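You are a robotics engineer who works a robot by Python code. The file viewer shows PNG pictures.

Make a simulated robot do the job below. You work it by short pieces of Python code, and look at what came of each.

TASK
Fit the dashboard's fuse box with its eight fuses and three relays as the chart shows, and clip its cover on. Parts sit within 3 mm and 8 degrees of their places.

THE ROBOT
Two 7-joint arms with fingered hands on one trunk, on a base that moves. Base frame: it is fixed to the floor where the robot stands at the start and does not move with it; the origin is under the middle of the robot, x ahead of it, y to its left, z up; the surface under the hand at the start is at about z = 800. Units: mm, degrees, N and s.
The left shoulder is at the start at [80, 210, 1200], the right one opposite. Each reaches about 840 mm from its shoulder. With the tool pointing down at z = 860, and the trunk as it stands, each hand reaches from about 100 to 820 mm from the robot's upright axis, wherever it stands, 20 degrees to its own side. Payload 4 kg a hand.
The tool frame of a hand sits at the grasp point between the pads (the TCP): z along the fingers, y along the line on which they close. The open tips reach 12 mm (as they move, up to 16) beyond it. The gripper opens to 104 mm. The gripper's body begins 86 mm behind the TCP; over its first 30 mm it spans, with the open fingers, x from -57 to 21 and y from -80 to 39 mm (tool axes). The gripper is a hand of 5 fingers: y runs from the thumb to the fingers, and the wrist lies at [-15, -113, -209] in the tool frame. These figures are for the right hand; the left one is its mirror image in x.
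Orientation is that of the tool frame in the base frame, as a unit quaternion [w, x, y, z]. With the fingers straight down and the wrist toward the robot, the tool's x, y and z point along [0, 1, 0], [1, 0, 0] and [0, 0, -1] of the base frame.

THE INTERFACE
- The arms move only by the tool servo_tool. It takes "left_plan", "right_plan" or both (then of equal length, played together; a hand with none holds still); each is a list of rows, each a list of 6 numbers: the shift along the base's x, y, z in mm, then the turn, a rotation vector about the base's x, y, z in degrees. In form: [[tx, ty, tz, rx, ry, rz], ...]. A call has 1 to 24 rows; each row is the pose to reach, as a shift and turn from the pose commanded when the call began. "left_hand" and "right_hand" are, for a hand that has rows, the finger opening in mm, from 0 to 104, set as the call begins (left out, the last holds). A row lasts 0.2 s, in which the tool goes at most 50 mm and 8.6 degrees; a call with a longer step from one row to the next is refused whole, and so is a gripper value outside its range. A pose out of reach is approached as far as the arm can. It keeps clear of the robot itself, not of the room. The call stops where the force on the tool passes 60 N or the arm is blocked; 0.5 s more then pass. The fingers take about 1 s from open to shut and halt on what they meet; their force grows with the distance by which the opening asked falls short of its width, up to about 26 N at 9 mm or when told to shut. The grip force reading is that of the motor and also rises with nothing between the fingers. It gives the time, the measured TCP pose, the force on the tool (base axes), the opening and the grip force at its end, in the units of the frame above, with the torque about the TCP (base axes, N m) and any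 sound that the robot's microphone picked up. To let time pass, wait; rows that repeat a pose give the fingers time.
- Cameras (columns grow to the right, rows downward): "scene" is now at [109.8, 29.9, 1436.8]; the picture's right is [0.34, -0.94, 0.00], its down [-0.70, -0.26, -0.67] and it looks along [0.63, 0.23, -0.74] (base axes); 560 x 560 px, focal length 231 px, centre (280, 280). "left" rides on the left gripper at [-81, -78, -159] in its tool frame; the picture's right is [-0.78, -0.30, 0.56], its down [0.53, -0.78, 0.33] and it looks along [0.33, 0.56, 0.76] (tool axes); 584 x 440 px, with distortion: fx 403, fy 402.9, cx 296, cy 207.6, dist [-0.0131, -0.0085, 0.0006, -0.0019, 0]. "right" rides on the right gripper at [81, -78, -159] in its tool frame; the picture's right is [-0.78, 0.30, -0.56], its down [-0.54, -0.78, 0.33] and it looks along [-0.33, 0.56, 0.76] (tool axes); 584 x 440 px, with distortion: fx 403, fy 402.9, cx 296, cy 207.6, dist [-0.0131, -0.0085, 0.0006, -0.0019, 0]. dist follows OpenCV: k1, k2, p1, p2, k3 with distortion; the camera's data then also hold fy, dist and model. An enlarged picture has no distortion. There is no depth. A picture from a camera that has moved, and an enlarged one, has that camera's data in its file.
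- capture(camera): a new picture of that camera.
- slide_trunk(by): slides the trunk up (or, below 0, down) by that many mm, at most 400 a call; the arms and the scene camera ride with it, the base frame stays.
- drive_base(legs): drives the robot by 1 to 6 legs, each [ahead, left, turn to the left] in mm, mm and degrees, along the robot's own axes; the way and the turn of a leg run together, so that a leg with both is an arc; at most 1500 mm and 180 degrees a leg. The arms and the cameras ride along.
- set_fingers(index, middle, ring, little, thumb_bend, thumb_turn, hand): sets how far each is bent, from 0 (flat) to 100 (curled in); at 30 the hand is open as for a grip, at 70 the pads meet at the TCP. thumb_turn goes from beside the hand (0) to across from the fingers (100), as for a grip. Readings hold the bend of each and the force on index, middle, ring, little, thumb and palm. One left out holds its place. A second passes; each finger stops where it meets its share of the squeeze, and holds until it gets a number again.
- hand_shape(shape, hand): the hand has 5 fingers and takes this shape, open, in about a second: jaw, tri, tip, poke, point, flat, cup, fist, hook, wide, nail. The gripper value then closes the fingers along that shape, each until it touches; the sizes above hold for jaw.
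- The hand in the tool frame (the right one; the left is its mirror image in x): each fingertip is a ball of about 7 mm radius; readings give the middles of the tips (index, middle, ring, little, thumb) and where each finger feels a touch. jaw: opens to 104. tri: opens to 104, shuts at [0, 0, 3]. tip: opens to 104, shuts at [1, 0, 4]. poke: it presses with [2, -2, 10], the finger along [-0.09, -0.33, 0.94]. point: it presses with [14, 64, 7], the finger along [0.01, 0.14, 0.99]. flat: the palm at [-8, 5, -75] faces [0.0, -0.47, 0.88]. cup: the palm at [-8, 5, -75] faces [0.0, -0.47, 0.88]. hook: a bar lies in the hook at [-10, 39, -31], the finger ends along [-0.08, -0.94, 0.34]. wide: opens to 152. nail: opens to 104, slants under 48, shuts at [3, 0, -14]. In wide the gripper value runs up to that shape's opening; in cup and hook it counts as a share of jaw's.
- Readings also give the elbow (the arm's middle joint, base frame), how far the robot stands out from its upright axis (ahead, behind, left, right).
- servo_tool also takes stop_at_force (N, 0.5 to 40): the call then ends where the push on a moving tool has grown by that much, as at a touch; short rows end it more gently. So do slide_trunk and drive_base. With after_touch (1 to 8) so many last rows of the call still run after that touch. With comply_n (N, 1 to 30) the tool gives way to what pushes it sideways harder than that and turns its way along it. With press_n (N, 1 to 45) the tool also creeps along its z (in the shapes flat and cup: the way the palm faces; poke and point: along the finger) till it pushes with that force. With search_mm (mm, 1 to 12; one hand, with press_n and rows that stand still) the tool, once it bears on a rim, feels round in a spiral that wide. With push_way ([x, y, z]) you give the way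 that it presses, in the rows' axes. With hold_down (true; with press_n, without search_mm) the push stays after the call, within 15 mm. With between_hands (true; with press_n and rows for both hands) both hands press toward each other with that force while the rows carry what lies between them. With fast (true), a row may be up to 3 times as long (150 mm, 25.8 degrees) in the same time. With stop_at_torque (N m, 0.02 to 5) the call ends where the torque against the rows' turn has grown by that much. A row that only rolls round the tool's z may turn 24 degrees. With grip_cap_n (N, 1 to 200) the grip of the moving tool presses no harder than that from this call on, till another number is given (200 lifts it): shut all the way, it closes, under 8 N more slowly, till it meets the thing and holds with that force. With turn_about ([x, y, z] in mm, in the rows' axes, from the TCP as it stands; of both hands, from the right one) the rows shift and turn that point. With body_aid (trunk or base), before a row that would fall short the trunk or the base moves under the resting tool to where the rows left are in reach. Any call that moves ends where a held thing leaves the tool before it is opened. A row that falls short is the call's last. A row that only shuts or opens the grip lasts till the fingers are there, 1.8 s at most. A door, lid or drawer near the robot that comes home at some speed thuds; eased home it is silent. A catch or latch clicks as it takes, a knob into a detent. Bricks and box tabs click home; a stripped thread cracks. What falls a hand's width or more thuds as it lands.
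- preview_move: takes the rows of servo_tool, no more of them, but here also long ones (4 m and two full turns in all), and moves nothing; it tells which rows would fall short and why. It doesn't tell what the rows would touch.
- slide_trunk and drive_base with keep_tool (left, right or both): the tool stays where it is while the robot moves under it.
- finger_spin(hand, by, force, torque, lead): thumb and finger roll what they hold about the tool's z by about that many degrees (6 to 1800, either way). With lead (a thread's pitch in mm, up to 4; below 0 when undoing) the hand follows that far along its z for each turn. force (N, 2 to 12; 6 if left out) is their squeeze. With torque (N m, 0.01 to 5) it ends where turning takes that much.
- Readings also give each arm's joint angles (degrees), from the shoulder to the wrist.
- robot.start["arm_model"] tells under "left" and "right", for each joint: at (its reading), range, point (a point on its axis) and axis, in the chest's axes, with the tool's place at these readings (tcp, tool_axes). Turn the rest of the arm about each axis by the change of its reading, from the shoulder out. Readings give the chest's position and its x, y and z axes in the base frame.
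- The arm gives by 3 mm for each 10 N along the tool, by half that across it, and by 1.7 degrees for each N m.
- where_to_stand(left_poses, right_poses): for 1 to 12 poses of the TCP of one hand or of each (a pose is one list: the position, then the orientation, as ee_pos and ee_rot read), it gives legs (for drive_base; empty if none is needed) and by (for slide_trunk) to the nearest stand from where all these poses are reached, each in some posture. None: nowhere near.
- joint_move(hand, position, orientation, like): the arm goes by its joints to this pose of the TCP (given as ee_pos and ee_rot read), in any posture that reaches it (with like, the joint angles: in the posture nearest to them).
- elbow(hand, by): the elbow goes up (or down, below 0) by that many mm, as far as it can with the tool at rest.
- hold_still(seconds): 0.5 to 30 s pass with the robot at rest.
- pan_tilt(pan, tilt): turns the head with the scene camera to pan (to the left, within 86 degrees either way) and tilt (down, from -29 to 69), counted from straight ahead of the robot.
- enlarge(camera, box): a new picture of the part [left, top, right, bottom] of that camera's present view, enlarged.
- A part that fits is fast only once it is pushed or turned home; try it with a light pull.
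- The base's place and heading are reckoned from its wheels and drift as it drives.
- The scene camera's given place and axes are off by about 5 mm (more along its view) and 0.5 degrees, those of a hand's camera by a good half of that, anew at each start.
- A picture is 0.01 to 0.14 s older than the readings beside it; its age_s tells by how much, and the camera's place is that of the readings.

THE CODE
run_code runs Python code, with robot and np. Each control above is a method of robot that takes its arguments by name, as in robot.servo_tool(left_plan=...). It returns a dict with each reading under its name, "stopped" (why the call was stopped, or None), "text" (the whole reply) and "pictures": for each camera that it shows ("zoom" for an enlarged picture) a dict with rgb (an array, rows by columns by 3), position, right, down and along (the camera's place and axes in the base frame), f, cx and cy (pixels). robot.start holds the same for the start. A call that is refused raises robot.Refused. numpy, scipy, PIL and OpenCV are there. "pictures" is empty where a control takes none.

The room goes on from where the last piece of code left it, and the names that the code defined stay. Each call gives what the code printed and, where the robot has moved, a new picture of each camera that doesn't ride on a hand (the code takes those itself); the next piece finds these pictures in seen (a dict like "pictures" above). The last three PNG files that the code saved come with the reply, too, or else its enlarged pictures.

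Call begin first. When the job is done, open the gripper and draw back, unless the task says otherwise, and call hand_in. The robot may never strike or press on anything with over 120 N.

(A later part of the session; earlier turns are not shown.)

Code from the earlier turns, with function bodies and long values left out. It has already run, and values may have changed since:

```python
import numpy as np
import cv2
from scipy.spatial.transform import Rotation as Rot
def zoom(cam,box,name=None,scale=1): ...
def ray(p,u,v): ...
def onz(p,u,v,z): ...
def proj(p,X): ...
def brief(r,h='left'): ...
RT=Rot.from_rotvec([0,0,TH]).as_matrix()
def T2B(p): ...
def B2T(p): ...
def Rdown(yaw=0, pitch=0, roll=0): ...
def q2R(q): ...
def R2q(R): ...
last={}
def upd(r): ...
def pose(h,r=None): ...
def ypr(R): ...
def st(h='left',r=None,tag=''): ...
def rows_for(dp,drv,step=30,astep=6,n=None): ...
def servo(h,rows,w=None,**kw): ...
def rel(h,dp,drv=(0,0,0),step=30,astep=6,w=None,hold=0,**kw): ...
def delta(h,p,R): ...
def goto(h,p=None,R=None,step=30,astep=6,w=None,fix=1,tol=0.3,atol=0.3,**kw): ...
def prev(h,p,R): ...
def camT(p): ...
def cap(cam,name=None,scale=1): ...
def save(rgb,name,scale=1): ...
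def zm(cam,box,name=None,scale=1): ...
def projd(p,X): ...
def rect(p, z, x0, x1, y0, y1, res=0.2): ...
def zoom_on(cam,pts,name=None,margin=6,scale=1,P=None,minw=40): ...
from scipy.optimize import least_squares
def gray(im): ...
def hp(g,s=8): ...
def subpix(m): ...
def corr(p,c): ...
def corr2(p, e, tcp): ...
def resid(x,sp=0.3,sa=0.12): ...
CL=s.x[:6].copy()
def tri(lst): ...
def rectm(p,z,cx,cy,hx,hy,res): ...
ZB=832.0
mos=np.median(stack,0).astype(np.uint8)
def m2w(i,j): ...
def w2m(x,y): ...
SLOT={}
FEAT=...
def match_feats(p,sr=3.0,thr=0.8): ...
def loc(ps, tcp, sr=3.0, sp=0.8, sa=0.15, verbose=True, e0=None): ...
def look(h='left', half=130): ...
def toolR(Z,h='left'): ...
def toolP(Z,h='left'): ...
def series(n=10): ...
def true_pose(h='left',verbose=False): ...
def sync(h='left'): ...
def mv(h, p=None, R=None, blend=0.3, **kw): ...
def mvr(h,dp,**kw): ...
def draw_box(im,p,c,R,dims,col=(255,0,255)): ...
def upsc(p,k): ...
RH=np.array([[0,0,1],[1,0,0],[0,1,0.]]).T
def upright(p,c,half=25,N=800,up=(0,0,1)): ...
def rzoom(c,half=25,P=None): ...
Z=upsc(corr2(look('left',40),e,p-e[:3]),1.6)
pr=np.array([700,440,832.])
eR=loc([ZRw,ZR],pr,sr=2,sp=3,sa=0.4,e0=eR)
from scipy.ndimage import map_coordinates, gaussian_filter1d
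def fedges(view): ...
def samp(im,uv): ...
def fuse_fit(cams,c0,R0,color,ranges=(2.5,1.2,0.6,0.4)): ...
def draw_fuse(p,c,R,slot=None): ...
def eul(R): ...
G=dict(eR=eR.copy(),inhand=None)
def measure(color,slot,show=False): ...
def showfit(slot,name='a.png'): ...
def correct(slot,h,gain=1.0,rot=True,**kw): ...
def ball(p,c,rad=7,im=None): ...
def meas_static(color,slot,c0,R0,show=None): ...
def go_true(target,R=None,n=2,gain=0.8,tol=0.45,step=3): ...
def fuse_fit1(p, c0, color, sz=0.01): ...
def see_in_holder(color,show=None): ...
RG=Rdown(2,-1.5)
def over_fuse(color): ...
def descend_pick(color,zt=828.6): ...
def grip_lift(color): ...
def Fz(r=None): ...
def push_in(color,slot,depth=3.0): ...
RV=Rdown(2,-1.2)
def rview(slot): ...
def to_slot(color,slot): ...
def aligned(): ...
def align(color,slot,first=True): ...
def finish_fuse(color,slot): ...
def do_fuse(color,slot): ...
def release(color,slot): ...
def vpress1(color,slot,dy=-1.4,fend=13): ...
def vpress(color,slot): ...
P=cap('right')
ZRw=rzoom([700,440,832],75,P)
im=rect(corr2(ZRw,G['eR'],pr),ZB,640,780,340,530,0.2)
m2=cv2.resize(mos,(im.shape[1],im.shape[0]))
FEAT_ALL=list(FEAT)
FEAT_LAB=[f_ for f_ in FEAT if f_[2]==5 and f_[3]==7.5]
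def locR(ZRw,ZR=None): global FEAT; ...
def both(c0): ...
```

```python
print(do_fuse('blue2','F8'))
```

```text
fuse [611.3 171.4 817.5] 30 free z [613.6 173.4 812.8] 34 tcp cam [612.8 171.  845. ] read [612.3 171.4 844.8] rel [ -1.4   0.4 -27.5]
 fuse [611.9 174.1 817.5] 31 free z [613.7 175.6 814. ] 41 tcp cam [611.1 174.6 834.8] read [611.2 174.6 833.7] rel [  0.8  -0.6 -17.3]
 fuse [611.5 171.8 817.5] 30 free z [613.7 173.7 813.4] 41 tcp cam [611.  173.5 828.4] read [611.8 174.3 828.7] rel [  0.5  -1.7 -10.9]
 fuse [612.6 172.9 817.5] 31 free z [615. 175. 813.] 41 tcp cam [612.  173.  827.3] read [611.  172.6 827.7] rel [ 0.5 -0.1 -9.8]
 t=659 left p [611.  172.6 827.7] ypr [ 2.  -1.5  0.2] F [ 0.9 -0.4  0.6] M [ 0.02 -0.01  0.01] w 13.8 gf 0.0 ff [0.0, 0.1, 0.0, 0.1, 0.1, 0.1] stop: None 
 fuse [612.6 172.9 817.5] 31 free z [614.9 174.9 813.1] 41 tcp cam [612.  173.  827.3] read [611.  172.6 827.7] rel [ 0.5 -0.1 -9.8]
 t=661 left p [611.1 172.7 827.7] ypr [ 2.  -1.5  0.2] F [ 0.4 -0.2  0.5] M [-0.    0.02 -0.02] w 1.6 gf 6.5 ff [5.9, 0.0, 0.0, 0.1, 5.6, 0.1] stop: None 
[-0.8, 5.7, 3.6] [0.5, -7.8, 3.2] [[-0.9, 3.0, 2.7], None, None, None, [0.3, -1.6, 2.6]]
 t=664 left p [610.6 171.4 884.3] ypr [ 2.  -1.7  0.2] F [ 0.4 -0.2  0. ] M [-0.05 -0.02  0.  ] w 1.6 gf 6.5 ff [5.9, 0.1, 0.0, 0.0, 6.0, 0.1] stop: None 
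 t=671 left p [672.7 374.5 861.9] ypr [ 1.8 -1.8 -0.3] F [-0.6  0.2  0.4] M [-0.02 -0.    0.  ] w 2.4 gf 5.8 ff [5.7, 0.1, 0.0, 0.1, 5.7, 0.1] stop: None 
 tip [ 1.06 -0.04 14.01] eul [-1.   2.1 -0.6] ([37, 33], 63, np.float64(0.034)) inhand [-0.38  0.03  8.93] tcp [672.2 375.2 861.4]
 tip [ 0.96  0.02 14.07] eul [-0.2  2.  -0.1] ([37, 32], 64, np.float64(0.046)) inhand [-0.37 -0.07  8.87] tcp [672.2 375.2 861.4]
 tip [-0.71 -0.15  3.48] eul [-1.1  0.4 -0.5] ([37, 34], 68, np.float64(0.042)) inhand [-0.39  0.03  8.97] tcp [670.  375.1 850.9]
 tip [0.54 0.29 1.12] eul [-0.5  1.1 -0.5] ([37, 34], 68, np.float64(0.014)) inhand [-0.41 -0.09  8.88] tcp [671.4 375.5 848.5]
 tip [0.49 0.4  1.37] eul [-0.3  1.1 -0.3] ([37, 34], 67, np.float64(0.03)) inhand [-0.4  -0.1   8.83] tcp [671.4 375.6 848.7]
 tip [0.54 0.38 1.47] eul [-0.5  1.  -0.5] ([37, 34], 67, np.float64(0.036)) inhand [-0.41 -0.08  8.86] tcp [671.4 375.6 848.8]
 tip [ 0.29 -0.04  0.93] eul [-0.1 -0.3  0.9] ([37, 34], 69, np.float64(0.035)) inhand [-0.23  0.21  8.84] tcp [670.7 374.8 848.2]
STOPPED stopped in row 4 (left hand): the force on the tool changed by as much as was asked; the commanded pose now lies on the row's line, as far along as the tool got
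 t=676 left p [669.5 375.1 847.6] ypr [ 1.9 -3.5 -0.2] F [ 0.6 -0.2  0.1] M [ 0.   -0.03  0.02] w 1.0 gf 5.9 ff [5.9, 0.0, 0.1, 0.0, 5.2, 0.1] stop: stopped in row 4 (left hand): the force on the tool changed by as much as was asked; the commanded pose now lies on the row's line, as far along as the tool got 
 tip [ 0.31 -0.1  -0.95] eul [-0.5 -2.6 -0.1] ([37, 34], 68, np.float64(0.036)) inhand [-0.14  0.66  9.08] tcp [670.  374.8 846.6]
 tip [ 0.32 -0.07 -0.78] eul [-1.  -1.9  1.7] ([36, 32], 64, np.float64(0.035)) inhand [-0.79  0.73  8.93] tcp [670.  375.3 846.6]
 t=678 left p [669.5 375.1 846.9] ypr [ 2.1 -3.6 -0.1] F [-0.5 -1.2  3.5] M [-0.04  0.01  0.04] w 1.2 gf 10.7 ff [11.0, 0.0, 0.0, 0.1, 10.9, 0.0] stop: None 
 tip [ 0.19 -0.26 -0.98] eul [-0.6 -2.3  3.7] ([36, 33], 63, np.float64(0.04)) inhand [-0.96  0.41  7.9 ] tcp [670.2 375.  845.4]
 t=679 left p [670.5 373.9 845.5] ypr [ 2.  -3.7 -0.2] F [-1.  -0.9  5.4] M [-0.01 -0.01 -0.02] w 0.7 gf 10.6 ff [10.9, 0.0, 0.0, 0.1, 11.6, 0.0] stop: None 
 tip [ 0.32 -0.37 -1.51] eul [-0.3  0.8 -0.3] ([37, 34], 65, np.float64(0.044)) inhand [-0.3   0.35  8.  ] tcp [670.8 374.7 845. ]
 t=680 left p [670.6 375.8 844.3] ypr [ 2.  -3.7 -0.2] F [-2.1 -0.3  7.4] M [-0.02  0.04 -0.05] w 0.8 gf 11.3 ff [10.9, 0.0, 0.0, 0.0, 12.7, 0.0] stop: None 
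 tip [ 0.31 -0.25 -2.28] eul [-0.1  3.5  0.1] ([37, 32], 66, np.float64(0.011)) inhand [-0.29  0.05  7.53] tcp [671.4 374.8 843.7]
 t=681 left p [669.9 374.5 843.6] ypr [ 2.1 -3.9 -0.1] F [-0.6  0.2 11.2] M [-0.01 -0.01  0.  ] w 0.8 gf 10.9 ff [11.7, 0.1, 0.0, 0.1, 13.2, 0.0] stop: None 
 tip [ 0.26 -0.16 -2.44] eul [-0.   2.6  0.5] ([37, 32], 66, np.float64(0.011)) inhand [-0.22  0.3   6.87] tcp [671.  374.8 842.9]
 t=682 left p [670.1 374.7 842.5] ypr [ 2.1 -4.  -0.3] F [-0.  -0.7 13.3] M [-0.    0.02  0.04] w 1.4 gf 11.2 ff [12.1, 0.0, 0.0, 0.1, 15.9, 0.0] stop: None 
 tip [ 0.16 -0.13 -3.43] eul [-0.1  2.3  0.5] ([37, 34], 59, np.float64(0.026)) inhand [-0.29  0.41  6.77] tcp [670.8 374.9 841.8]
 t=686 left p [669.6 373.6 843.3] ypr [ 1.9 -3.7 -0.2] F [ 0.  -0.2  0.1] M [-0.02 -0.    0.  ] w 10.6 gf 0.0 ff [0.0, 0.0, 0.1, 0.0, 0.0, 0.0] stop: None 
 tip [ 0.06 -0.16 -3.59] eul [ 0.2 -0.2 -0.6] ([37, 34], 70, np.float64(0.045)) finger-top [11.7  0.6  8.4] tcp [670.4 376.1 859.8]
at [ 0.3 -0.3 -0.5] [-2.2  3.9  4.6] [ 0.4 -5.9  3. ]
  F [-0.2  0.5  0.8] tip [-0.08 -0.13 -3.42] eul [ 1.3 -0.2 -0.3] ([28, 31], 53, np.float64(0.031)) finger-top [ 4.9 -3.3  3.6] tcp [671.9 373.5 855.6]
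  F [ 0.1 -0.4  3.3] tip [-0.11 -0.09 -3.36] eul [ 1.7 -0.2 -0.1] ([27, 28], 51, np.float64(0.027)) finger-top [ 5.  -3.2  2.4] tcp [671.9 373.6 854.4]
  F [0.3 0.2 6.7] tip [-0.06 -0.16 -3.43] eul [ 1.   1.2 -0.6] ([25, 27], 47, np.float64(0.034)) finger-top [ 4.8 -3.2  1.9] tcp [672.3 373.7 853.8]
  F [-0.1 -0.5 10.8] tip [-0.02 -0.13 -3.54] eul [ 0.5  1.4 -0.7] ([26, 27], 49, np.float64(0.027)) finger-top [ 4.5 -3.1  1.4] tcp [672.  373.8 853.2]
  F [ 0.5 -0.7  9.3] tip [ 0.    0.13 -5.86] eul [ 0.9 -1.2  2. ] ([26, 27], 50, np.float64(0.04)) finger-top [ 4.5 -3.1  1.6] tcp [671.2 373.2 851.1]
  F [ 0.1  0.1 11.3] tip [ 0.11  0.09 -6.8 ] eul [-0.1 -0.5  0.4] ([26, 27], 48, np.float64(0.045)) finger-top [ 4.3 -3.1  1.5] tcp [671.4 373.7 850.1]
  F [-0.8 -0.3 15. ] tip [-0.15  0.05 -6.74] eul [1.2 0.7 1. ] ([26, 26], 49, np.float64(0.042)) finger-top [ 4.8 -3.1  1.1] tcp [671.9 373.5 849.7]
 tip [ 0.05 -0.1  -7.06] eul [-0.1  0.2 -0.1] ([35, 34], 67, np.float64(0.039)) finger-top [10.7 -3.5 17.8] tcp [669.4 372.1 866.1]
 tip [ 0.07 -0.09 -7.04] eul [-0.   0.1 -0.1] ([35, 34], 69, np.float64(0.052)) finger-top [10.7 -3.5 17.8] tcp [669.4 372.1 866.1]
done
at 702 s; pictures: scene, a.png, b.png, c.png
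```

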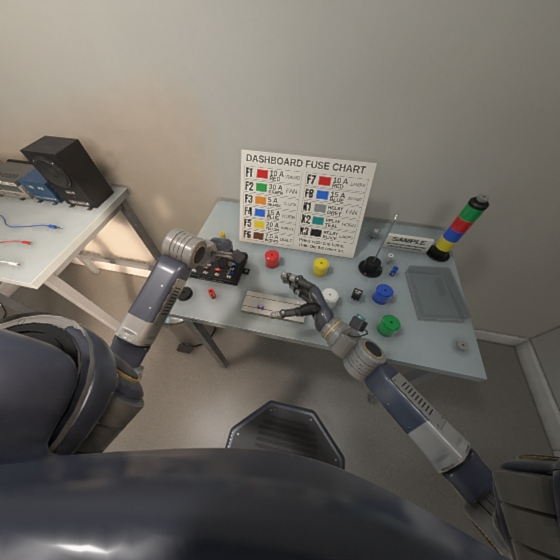

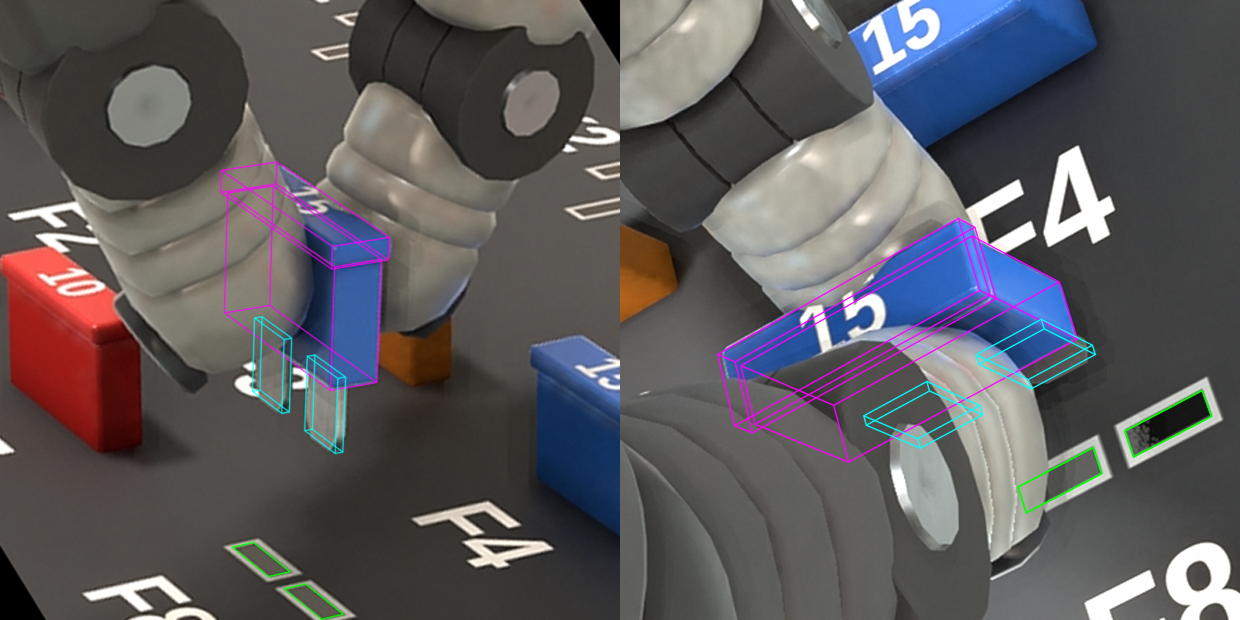

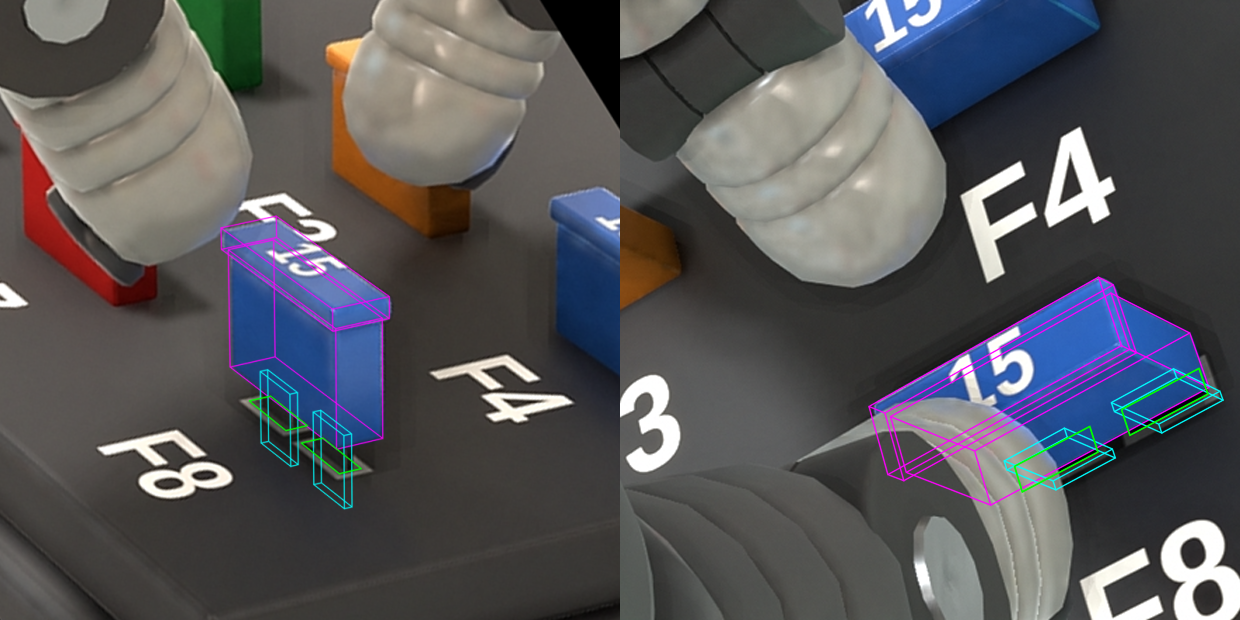

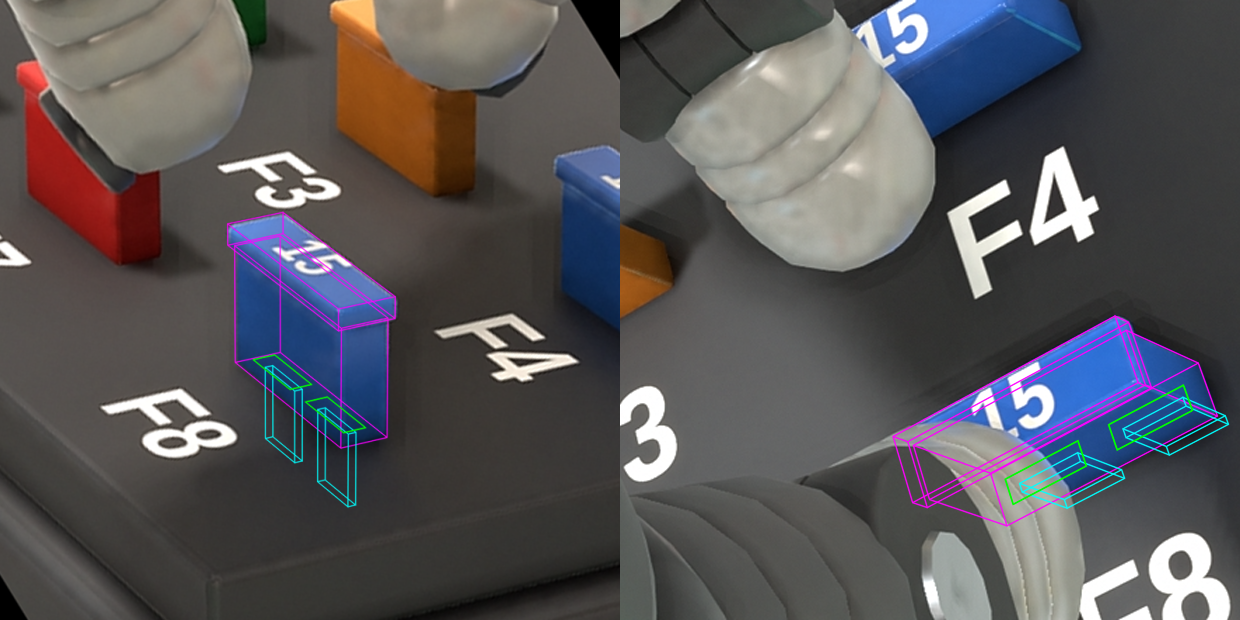

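```python
mv('left',[660,400,900],RG,step=10); mv('left',[620,450,950],Rdown(),step=20)
sync('right'); mv('right',[520,60,1000],RH,step=35)
mv('right',[480,-150,1080],Rdown(),step=30); st('right')
r=upd(robot.pan_tilt(pan=-12,tilt=48))
S2=cap('scene'); 
Sa=zoom_on('scene',[[990,-100,830],[820,-88,1040],[930,-340,1060],[750,-280,800]],'a.png',margin=10,scale=1.6,P=S2)
Sb=zoom_on('scene',[[707,-38,820],[612,-45,820]],'b.png',margin=18,scale=1.6,P=S2)
Sc=zoom_on('scene',[[985,-100,820]],'c.png',margin=18,scale=1.6,P=S2)
```

```text
off by [ 22.7 122.7 -46.2]
 t=708 right p [ 502.7  -27.3 1033.8] ypr [-0.2  0.2 52.7] F [ 0.2 -0.6 -0.2] M [ 0.03 -0.01 -0.03] w 103.5 gf 0.0 ff [0.0, 0.0, 0.0, 0.1, 0.0, 0.1] stop: None
at 709 s; pictures: scene, a.png, b.png, c.png
```

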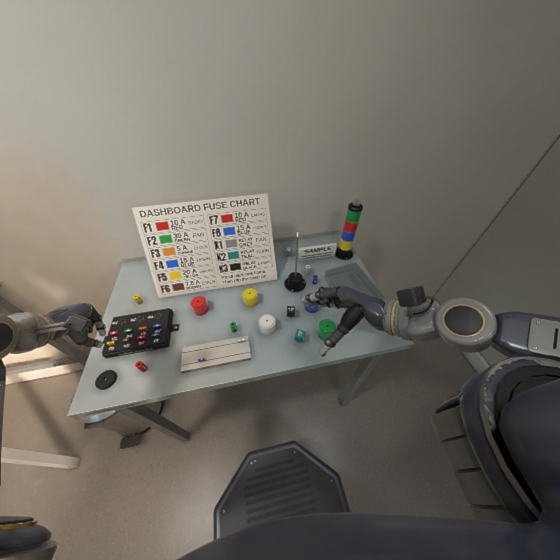

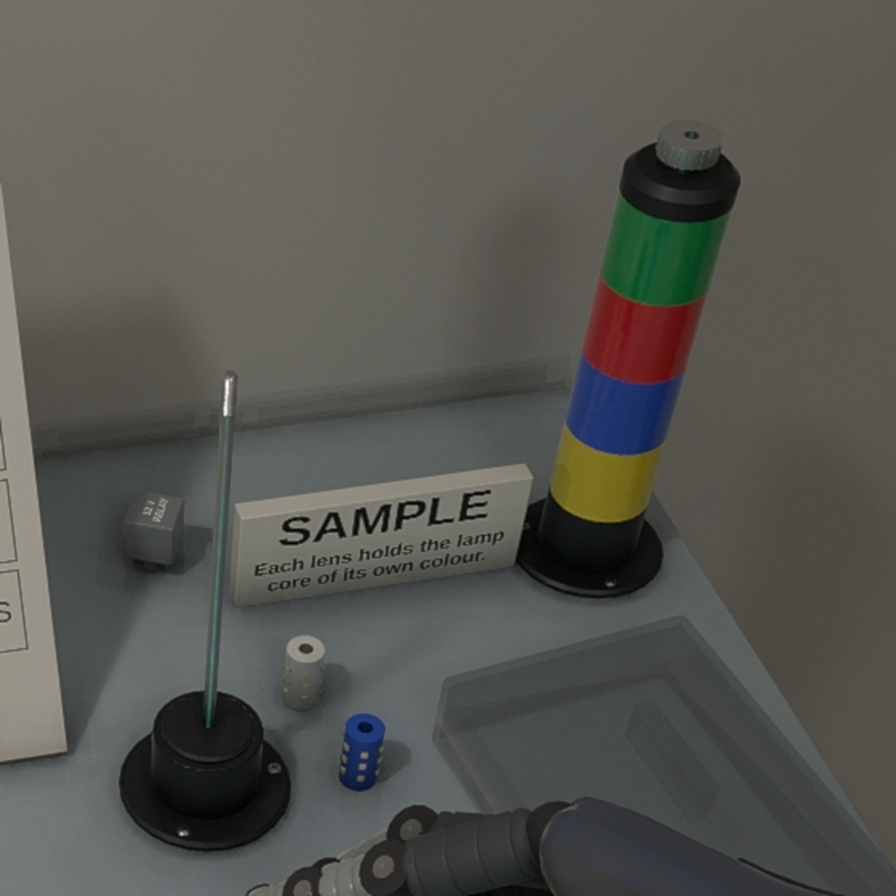

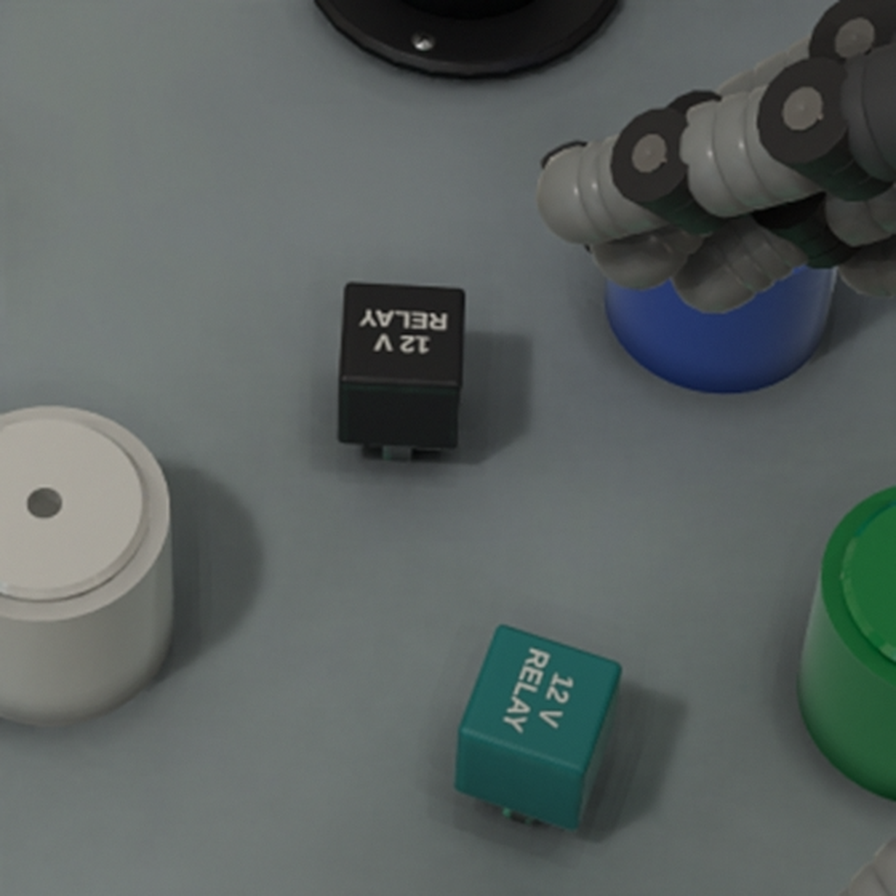

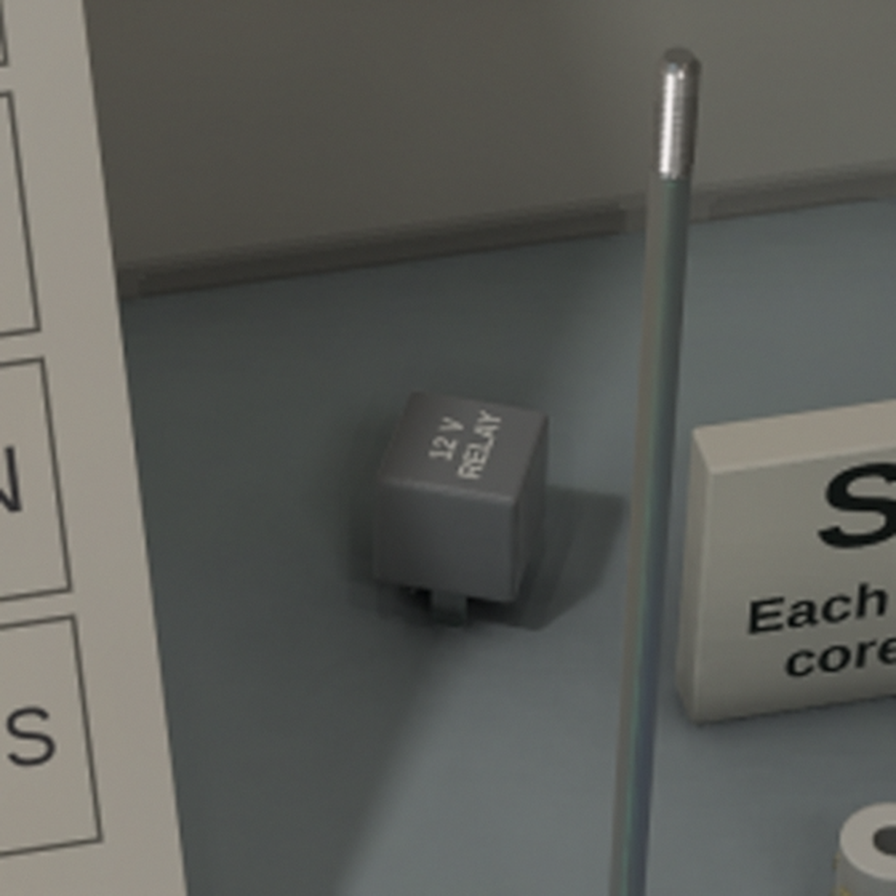

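```python
print(last['right_joint angles'],B2T(last['right_elbow']))
print(prev('right',[503,-27,1034],Rdown()))
print(prev('right',[560,-100,1034],Rdown()))
print(prev('right',[560,-100,1034],Rdown(30)))
s16=lambda *a: np.array(a)/1.6
print('rod base',onz(Sa,*s16(209,722),845), 'base centre', onz(Sa,*s16(205,780),806))
def height(p,uv,xy):
    d=ray(p,*uv); t=((np.array(xy)-p['position'][:2])@d[:2])/(d[:2]@d[:2]); return p['position']+t*d
rb=onz(Sa,*s16(205,780),806); print('rod top',height(Sa,s16(231,372),rb[:2]))
tb=onz(Sa,*s16(590,545),806); print('tower',tb,height(Sa,s16(690,133),tb[:2]))
print('sign',onz(Sa,*s16(240,605),801),onz(Sa,*s16(516,566),801),height(Sa,s16(243,520),onz(Sa,*s16(240,605),801)[:2]))
print('cores',onz(Sa,*s16(306,648),838),onz(Sa,*s16(364,727),838))
print('grey',onz(Sc,*s16(465,445),837),'black',onz(Sb,*s16(403,333),837),'teal',onz(Sb,*s16(541,697),837))
print('back edge',onz(Sa,*s16(50,457),801),onz(Sa,*s16(560,390),801))
print('chart foot',onz(S2,277,281,801),onz(S2,157,298,801))
G0=camT(robot.start['pictures']['scene'])
print('chart top R',tri([(G0,(297.5,173.5)),(S2,(268.5,193))]),'L',tri([(G0,(187,170)),(S2,(133,206))]))
for n,uv in dict(white=(267,320),yellow=(250,294),red=(198,301),blue=(311,301),green=(327,325)).items(): print(n,onz(S2,*uv,843).round())
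```

```text
[97.2, 103.4, -113.9, 138.3, 139.0, -6.3, 4.9] [ 196.65762416 -395.40212298 1277.8       ]
right hand would fall short: row 5, 6, 7, 8, 9 (row 5: the arm would meet the robot's body; short by 1.0 mm and 6.0 degrees; another posture of the arm reaches the last pose; with body_aid the robot looks for a place from which the rows are in reach)
right fingertips at the last pose, as now bent (base frame): [[542.0, 148.0, 1030.0], [548.0, 132.0, 1029.0], [553.0, 115.0, 1033.0], [556.0, 101.0, 1052.0], [432.0, 106.0, 1031.0]]
right hand would fall short: row 8 (row 8: the arm would meet the robot's body; short by 5.0 mm and 3.0 degrees; another posture of the arm reaches the last pose; with body_aid the robot looks for a place from which the rows are in reach)
right fingertips at the last pose, as now bent (base frame): [[618.0, 95.0, 1030.0], [624.0, 79.0, 1029.0], [629.0, 63.0, 1033.0], [632.0, 48.0, 1052.0], [508.0, 54.0, 1031.0]]
every row is in reach
right fingertips at the last pose, as now bent (base frame): [[599.0, 118.0, 1030.0], [612.0, 108.0, 1029.0], [625.0, 96.0, 1033.0], [635.0, 85.0, 1052.0], [525.0, 28.0, 1031.0]]
rod base [808.78862551 -83.7050037  845.        ] base centre [808.52765344 -83.76321147 806.        ]
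rod top [ 808.9980594   -82.26951954 1034.13379355]
tower [ 924.82270748 -321.02541265  806.        ] [ 927.50837694 -316.68808561 1037.88347076]
sign [ 923.71350293 -132.09796949  801.        ] [ 922.49124044 -280.22289234  801.        ] [ 924.37748118 -130.10262081  857.36345908]
cores [ 851.57126363 -142.08502686  838.        ] [ 797.62268335 -153.16874071  838.        ]
grey [963.74800325 -96.25112472 837.        ] black [679.98232871 -35.78608713 837.        ] teal [591.78950318 -41.64690917 837.        ]
back edge [1060.31651996  -60.54352026  801.        ] [1059.27895595 -359.36177796  801.        ]
chart foot [837.15720162 -22.53298596 801.        ] [845.85213556 399.39697781 801.        ]
chart top R (array([1020.40298383,  -31.43543207, 1047.38068788]), array([1.98, 1.98])) L (array([1034.26135305,  407.06679254, 1044.78515715]), array([1.05, 1.05]))
white [653.  45. 843.]
yellow [763.  83. 843.]
red [769. 249. 843.]
blue [ 694. -105.  843.]
green [ 600. -125.  843.]
at 709 s; pictures: scene
```

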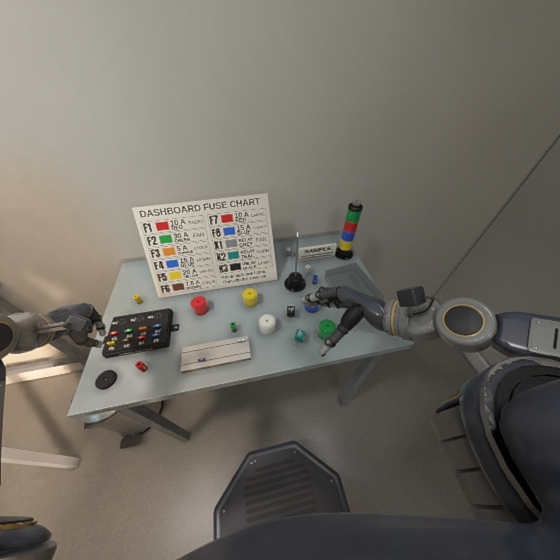

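```python
def jmove(h,p,R,like=None):
    kw=dict(hand=h,position=[float(a) for a in T2B(p)],orientation=R2q(RT@R))
    if like is not None: kw['like']=like
    r=upd(robot.joint_move(**kw)); sync(h); return r
mv('right',[503,-60,1100],step=20)
r=jmove('right',[528,-215,1100],Rdown(),[86,77,-49,127,82,-100,31]); st('right'); print(last['right_joint angles'],B2T(last['right_elbow']))
print(prev('right',[500,-340,1100],Rdown(-20)))
mv('right',[500,-340,1100],Rdown(-20)); st('right')
ims=[rectm(Sb,837,680,-36,25,25,0.125),rectm(Sb,837,592,-42,25,25,0.125),rectm(Sc,837,964,-96,25,25,0.125)]
save(np.hstack(ims),'a.png')
mv('left',[640,100,960],Rdown(-12),step=30)
print(prev('left',[680,-36,830],Rdown(-12)))
print(prev('left',[592,-42,830],Rdown(-118)))
```

```text
off by [ -0.4  13.4 -27.2]
 t=714 right p [ 529.2 -215.4 1100.1] ypr [ 0.  -0.1 -0.2] F [ 0.2 -0.2  0.6] M [0.05 0.03 0.03] w 103.5 gf 0.1 ff [0.1, 0.0, 0.1, 0.0, 0.0, 0.1] stop: None 
[89.7, 80.6, -51.9, 127.3, 84.0, -95.2, 31.6] [ 234.848408   -403.28336844 1137.9       ]
every row is in reach
right fingertips at the last pose, as now bent (base frame): [[636.0, -172.0, 1097.0], [636.0, -189.0, 1096.0], [635.0, -206.0, 1100.0], [633.0, -220.0, 1119.0], [519.0, -172.0, 1098.0]]
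 t=715 right p [ 500.5 -339.8 1099.2] ypr [-19.7   0.1   0.2] F [-0.4 -0.5 -0.2] M [0.03 0.01 0.03] w 103.5 gf 0.0 ff [0.1, 0.1, 0.0, 0.0, 0.1, 0.0] stop: None 
every row is in reach
left fingertips at the last pose, as now bent (base frame): [[672.0, 169.0, 826.0], [655.0, 178.0, 877.0], [650.0, 193.0, 884.0], [648.0, 204.0, 890.0], [645.0, 168.0, 826.0]]
every row is in reach
left fingertips at the last pose, as now bent (base frame): [[574.0, 124.0, 826.0], [587.0, 138.0, 877.0], [603.0, 140.0, 884.0], [614.0, 138.0, 890.0], [580.0, 151.0, 826.0]]
at 719 s; pictures: scene, a.png
```

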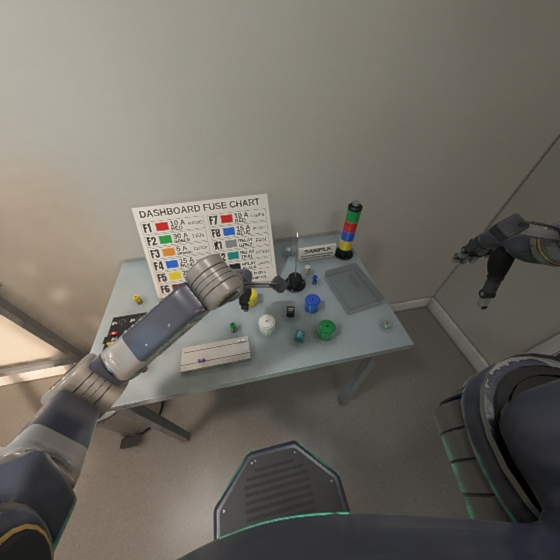

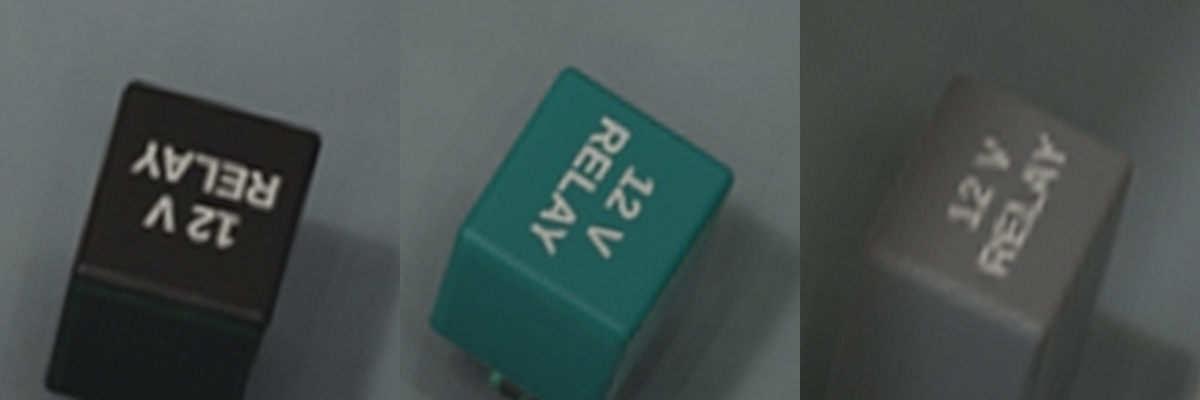

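```python
rv=[]
for p,R in [([650,50,930],Rdown(-16)),([640,-10,910],Rdown(-50)),([660,0,915],Rdown(15))]:
    mv('left',p,R,step=20); upd(robot.hold_still(seconds=0.6)); st()
    P=cap('left')
    rv.append(dict(P=corr(P,CL),k=corr(zoom_on('left',[[680,-36,820]],P=P,margin=45),CL),t=corr(zoom_on('left',[[592,-42,820]],P=P,margin=45),CL)))
save(np.vstack([np.hstack([v['k']['rgb'][:438],v['t']['rgb'][:438]]) for v in rv]),'a.png')
save(np.vstack([np.hstack([rectm(v['k'],837,680,-36,25,25,0.125) for v in rv]),np.hstack([rectm(v['t'],837,592,-42,25,25,0.125) for v in rv])]),'b.png')
```

```text
t=720 left p [650.1  50.5 930.2] ypr [-15.9  -0.2   0.2] F [-0.1 -0.2  0.5] M [-0.01 -0.01  0.  ] w 12.6 gf 0.1 ff [0.0, 0.1, 0.0, 0.1, 0.0, 0.1] stop: None 
 t=723 left p [639.7 -10.9 910.8] ypr [-49.9   0.    0. ] F [ 0.7  0.5 -0.7] M [0.01 0.01 0.02] w 12.6 gf 0.0 ff [0.0, 0.1, 0.1, 0.0, 0.1, 0.0] stop: None 
 t=726 left p [659.1   0.1 913.5] ypr [14.9 -0.2 -0. ] F [-0.4 -0.4 -0.4] M [ 0.02 -0.03  0.  ] w 12.6 gf 0.1 ff [0.0, 0.1, 0.0, 0.0, 0.0, 0.0] stop: None
at 726 s; pictures: scene, a.png, b.png
```

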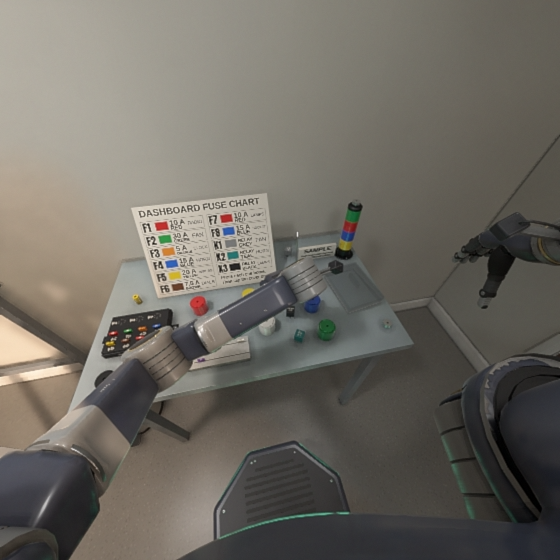

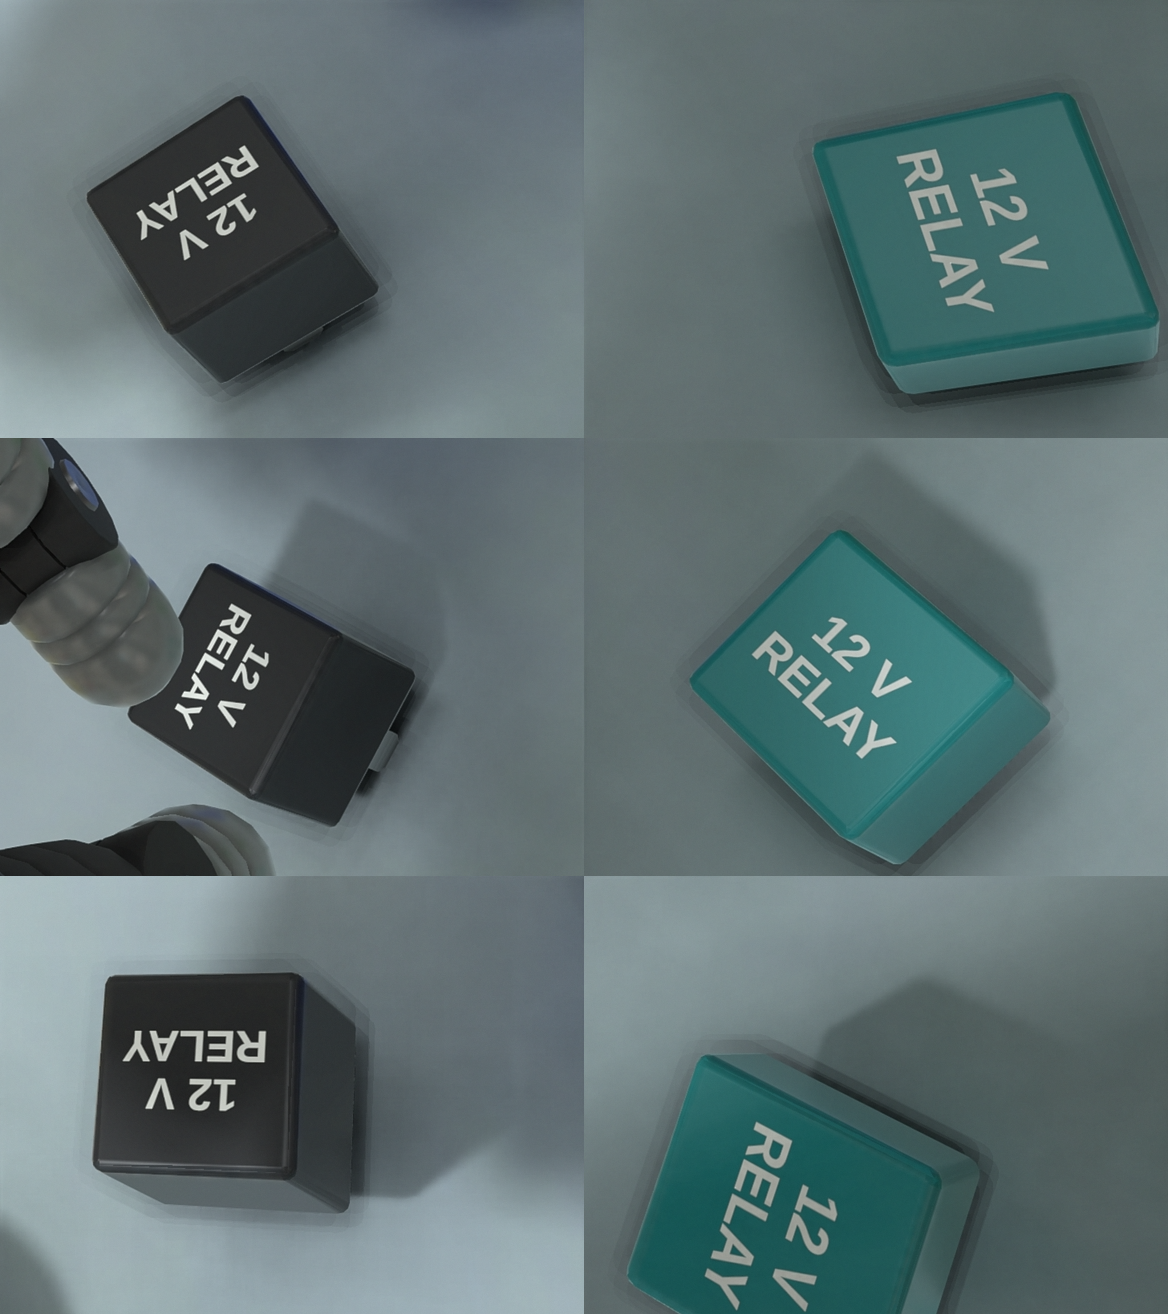

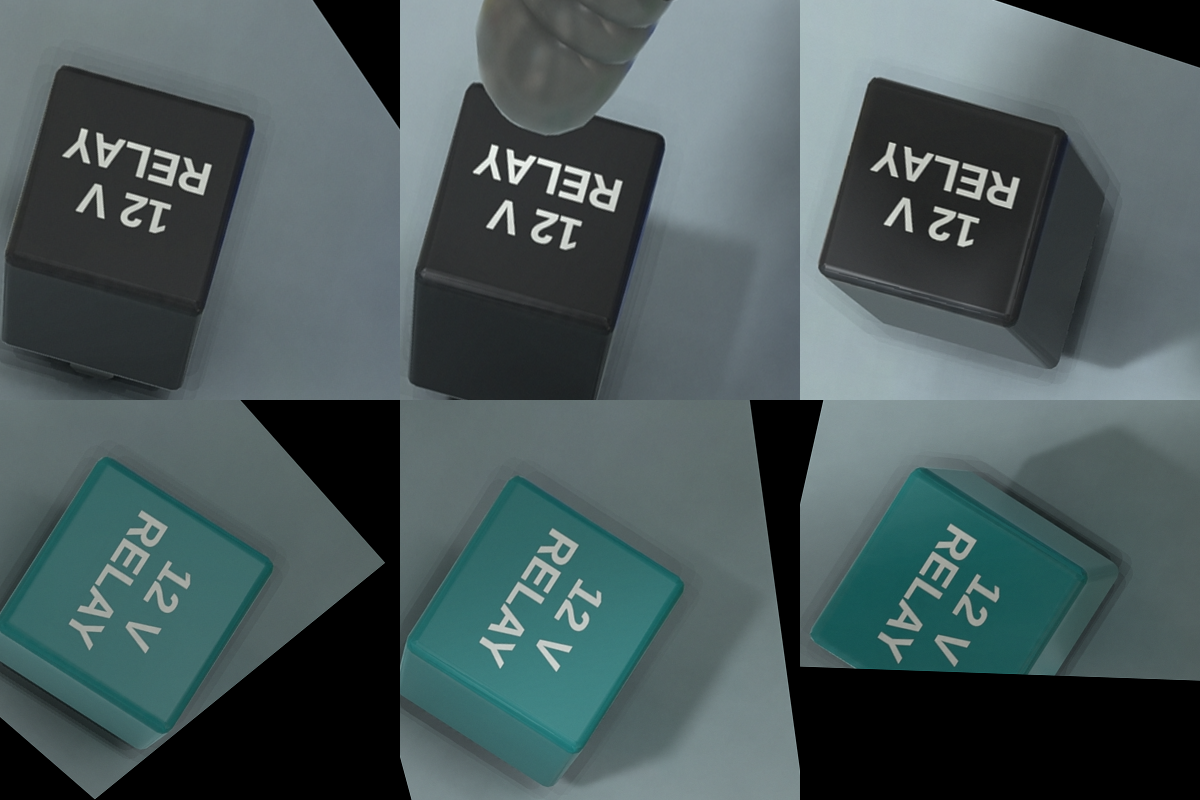

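```python
RD_=dict(W=26.0,H=25.0,r=1.2)
# relay frame: origin middle of top face, x = towards top of print, z up
def redges(p,c,R,D,ns=9):
    a=D['W']/2-D['r']; zt=-D['r']; zb=-D['H']+D['r']; cam=R.T@(p['position']-c)
    lo=np.array([-a,-a,zb]); hi=np.array([a,a,zt]); P=[];T=[];ID=[]
    for ax in range(3):
        o=[k for k in range(3) if k!=ax]
        for s0 in(0,1):
            for s1 in(0,1):
                f0=cam[o[0]]>hi[o[0]] if s0 else cam[o[0]]<lo[o[0]]
                f1=cam[o[1]]>hi[o[1]] if s1 else cam[o[1]]<lo[o[1]]
                if f0==f1: continue
                for t in np.linspace(0.06,0.94,ns):
                    u=np.zeros(3); u[ax]=t; u[o[0]]=s0; u[o[1]]=s1; P.append(u); T.append(np.eye(3)[ax])
    return np.array(P),np.array(T)
def rpts(U_,D):
    a=D['W']/2-D['r']; lo=np.array([-a,-a,-D['H']+D['r']]); hi=np.array([a,a,-D['r']]); return lo+U_*(hi-lo)
def redge_obs(p,c,R,D,rg,mask=None,gmin=1.2):
    U_,T=redges(p,c,R,D); X=rpts(U_,D)@R.T+c
    if mask is not None:
        m=mask(p,X); U_,T,X=U_[m],T[m],X[m]
    uv=projd(p,X); t2=projd(p,X+0.1*T@R.T)-uv
    n=np.stack([t2[:,1],-t2[:,0]],1); n/=np.linalg.norm(n,axis=1)[:,None]
    n*=np.sign(((uv-projd(p,c+R@[0,0,-D['H']/2]))*n).sum(1))[:,None]
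    k=p['f']/((X-p['position'])@p['along']); ts=np.arange(-rg,rg,0.04)+D['r']
    tg=np.stack([-n[:,1],n[:,0]],1)
    col=sum(samp(p['rgb'],uv[:,None]+(n[:,None]*ts[None,:,None]+tg[:,None]*o)*k[:,None,None]) for o in(-.6,-.3,0,.3,.6))/5
    col=gaussian_filter1d(np.sqrt(col+4)*16,2,axis=1); g=np.linalg.norm(np.gradient(col,axis=1),axis=-1)
    g=g*np.exp(-0.5*((ts-D['r'])/(0.9*rg))**2); j=g.argmax(1)
    Hh,Ww=p['rgb'].shape[:2]
    ok=(g.max(1)>gmin)&(j>0)&(j<len(ts)-1)&(uv.min(1)>15)&(uv[:,0]<Ww-15)&(uv[:,1]<Hh-15)
    return p,U_[ok],(uv+n*(ts[j]*k)[:,None])[ok],n[ok],k[ok]
def redge_res(ob,c,R,D):
    p,U_,uv,n,k=ob
    return ((projd(p,rpts(U_,D)@R.T+c)-uv)*n).sum(1)/k+D['r']
def Rz(a): return Rot.from_euler('z',a,degrees=True).as_matrix()
def draw_relay(p,c,R,slot=None,im=None):
    im=p['rgb'].copy() if im is None else im
    draw_box(im,p,c+R@[0,0,-RD_['H']/2],R,(RD_['W'],RD_['W'],RD_['H']))
    for (x,y),d in PINS:
        draw_box(im,p,c+R@[x,y,-RD_['H']-PL/2],R,(d[0],d[1],PL),(0,255,255))
        if slot is not None: draw_box(im,p,slot+[x,y,0],np.eye(3),(d[0]+1.2,d[1]+1.2,0),(0,255,0))
    return im
PINS=[((8.4,0),(0.8,6.3)),((-7.5,0),(6.3,0.8)),((0,8.4),(6.3,0.8)),((0,-8.4),(6.3,0.8))]; PL=11.0
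cams=[(v['k'],0,i) for i,v in enumerate(rv)]+[(v['t'],1,i) for i,v in enumerate(rv)]
x=np.r_[681,-29,164,592,-35,-124,837,26,25,1.2,np.zeros(9)]
def unpack(x,o,i):
    return np.array([x[3*o],x[3*o+1],x[6]])+x[10+3*i:13+3*i],Rz(x[3*o+2]),dict(W=x[7],H=x[8],r=x[9])
for rg in(3,1.5,0.8,0.5):
    obs_=[(redge_obs(p,*unpack(x,o,i),rg),o,i) for p,o,i in cams]
    so=least_squares(lambda x:np.concatenate([redge_res(ob,*unpack(x,o,i))/0.08 for ob,o,i in obs_]+[x[10:]/0.5,[(x[9]-1.2)/0.3]]),x,loss='cauchy',f_scale=max(1,2*rg)); x=so.x
    print(x.round(2),len(so.fun),(np.abs(so.fun)<2).sum())
RD_=dict(W=x[7],H=x[8],r=x[9]); xr=x.copy()
ims=[draw_relay(p,*unpack(x,o,i)[:2])[:438] for p,o,i in cams]
save(np.vstack([np.hstack(ims[:2]),np.hstack([ims[2],ims[4]])]),'a.png')
```

```text
[ 680.95  -28.03  164.5   591.58  -34.73 -122.89  835.93   26.11   25.22    1.36    1.45    0.62   -0.07   -0.91   -0.58    0.58   -0.35   -0.04   -0.5 ] 302 231
[ 680.85  -28.02  164.42  591.41  -34.75 -122.73  835.7    26.07   24.95    1.12    1.55    0.61    0.03   -0.68   -0.62    0.49   -0.19    0.     -0.53] 310 244
[ 680.8   -27.93  164.36  591.2   -34.67 -122.68  835.28   26.13   25.08    1.15    1.81    0.47    0.01   -0.36   -0.76    0.48    0.      0.05   -0.5 ] 309 246
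[ 680.99  -27.71  164.36  591.18  -34.48 -122.64  834.71   26.18   25.27    1.18    1.93    0.19    0.     -0.15   -1.04    0.45    0.02    0.03   -0.52] 309 247
at 726 s; pictures: a.png
```

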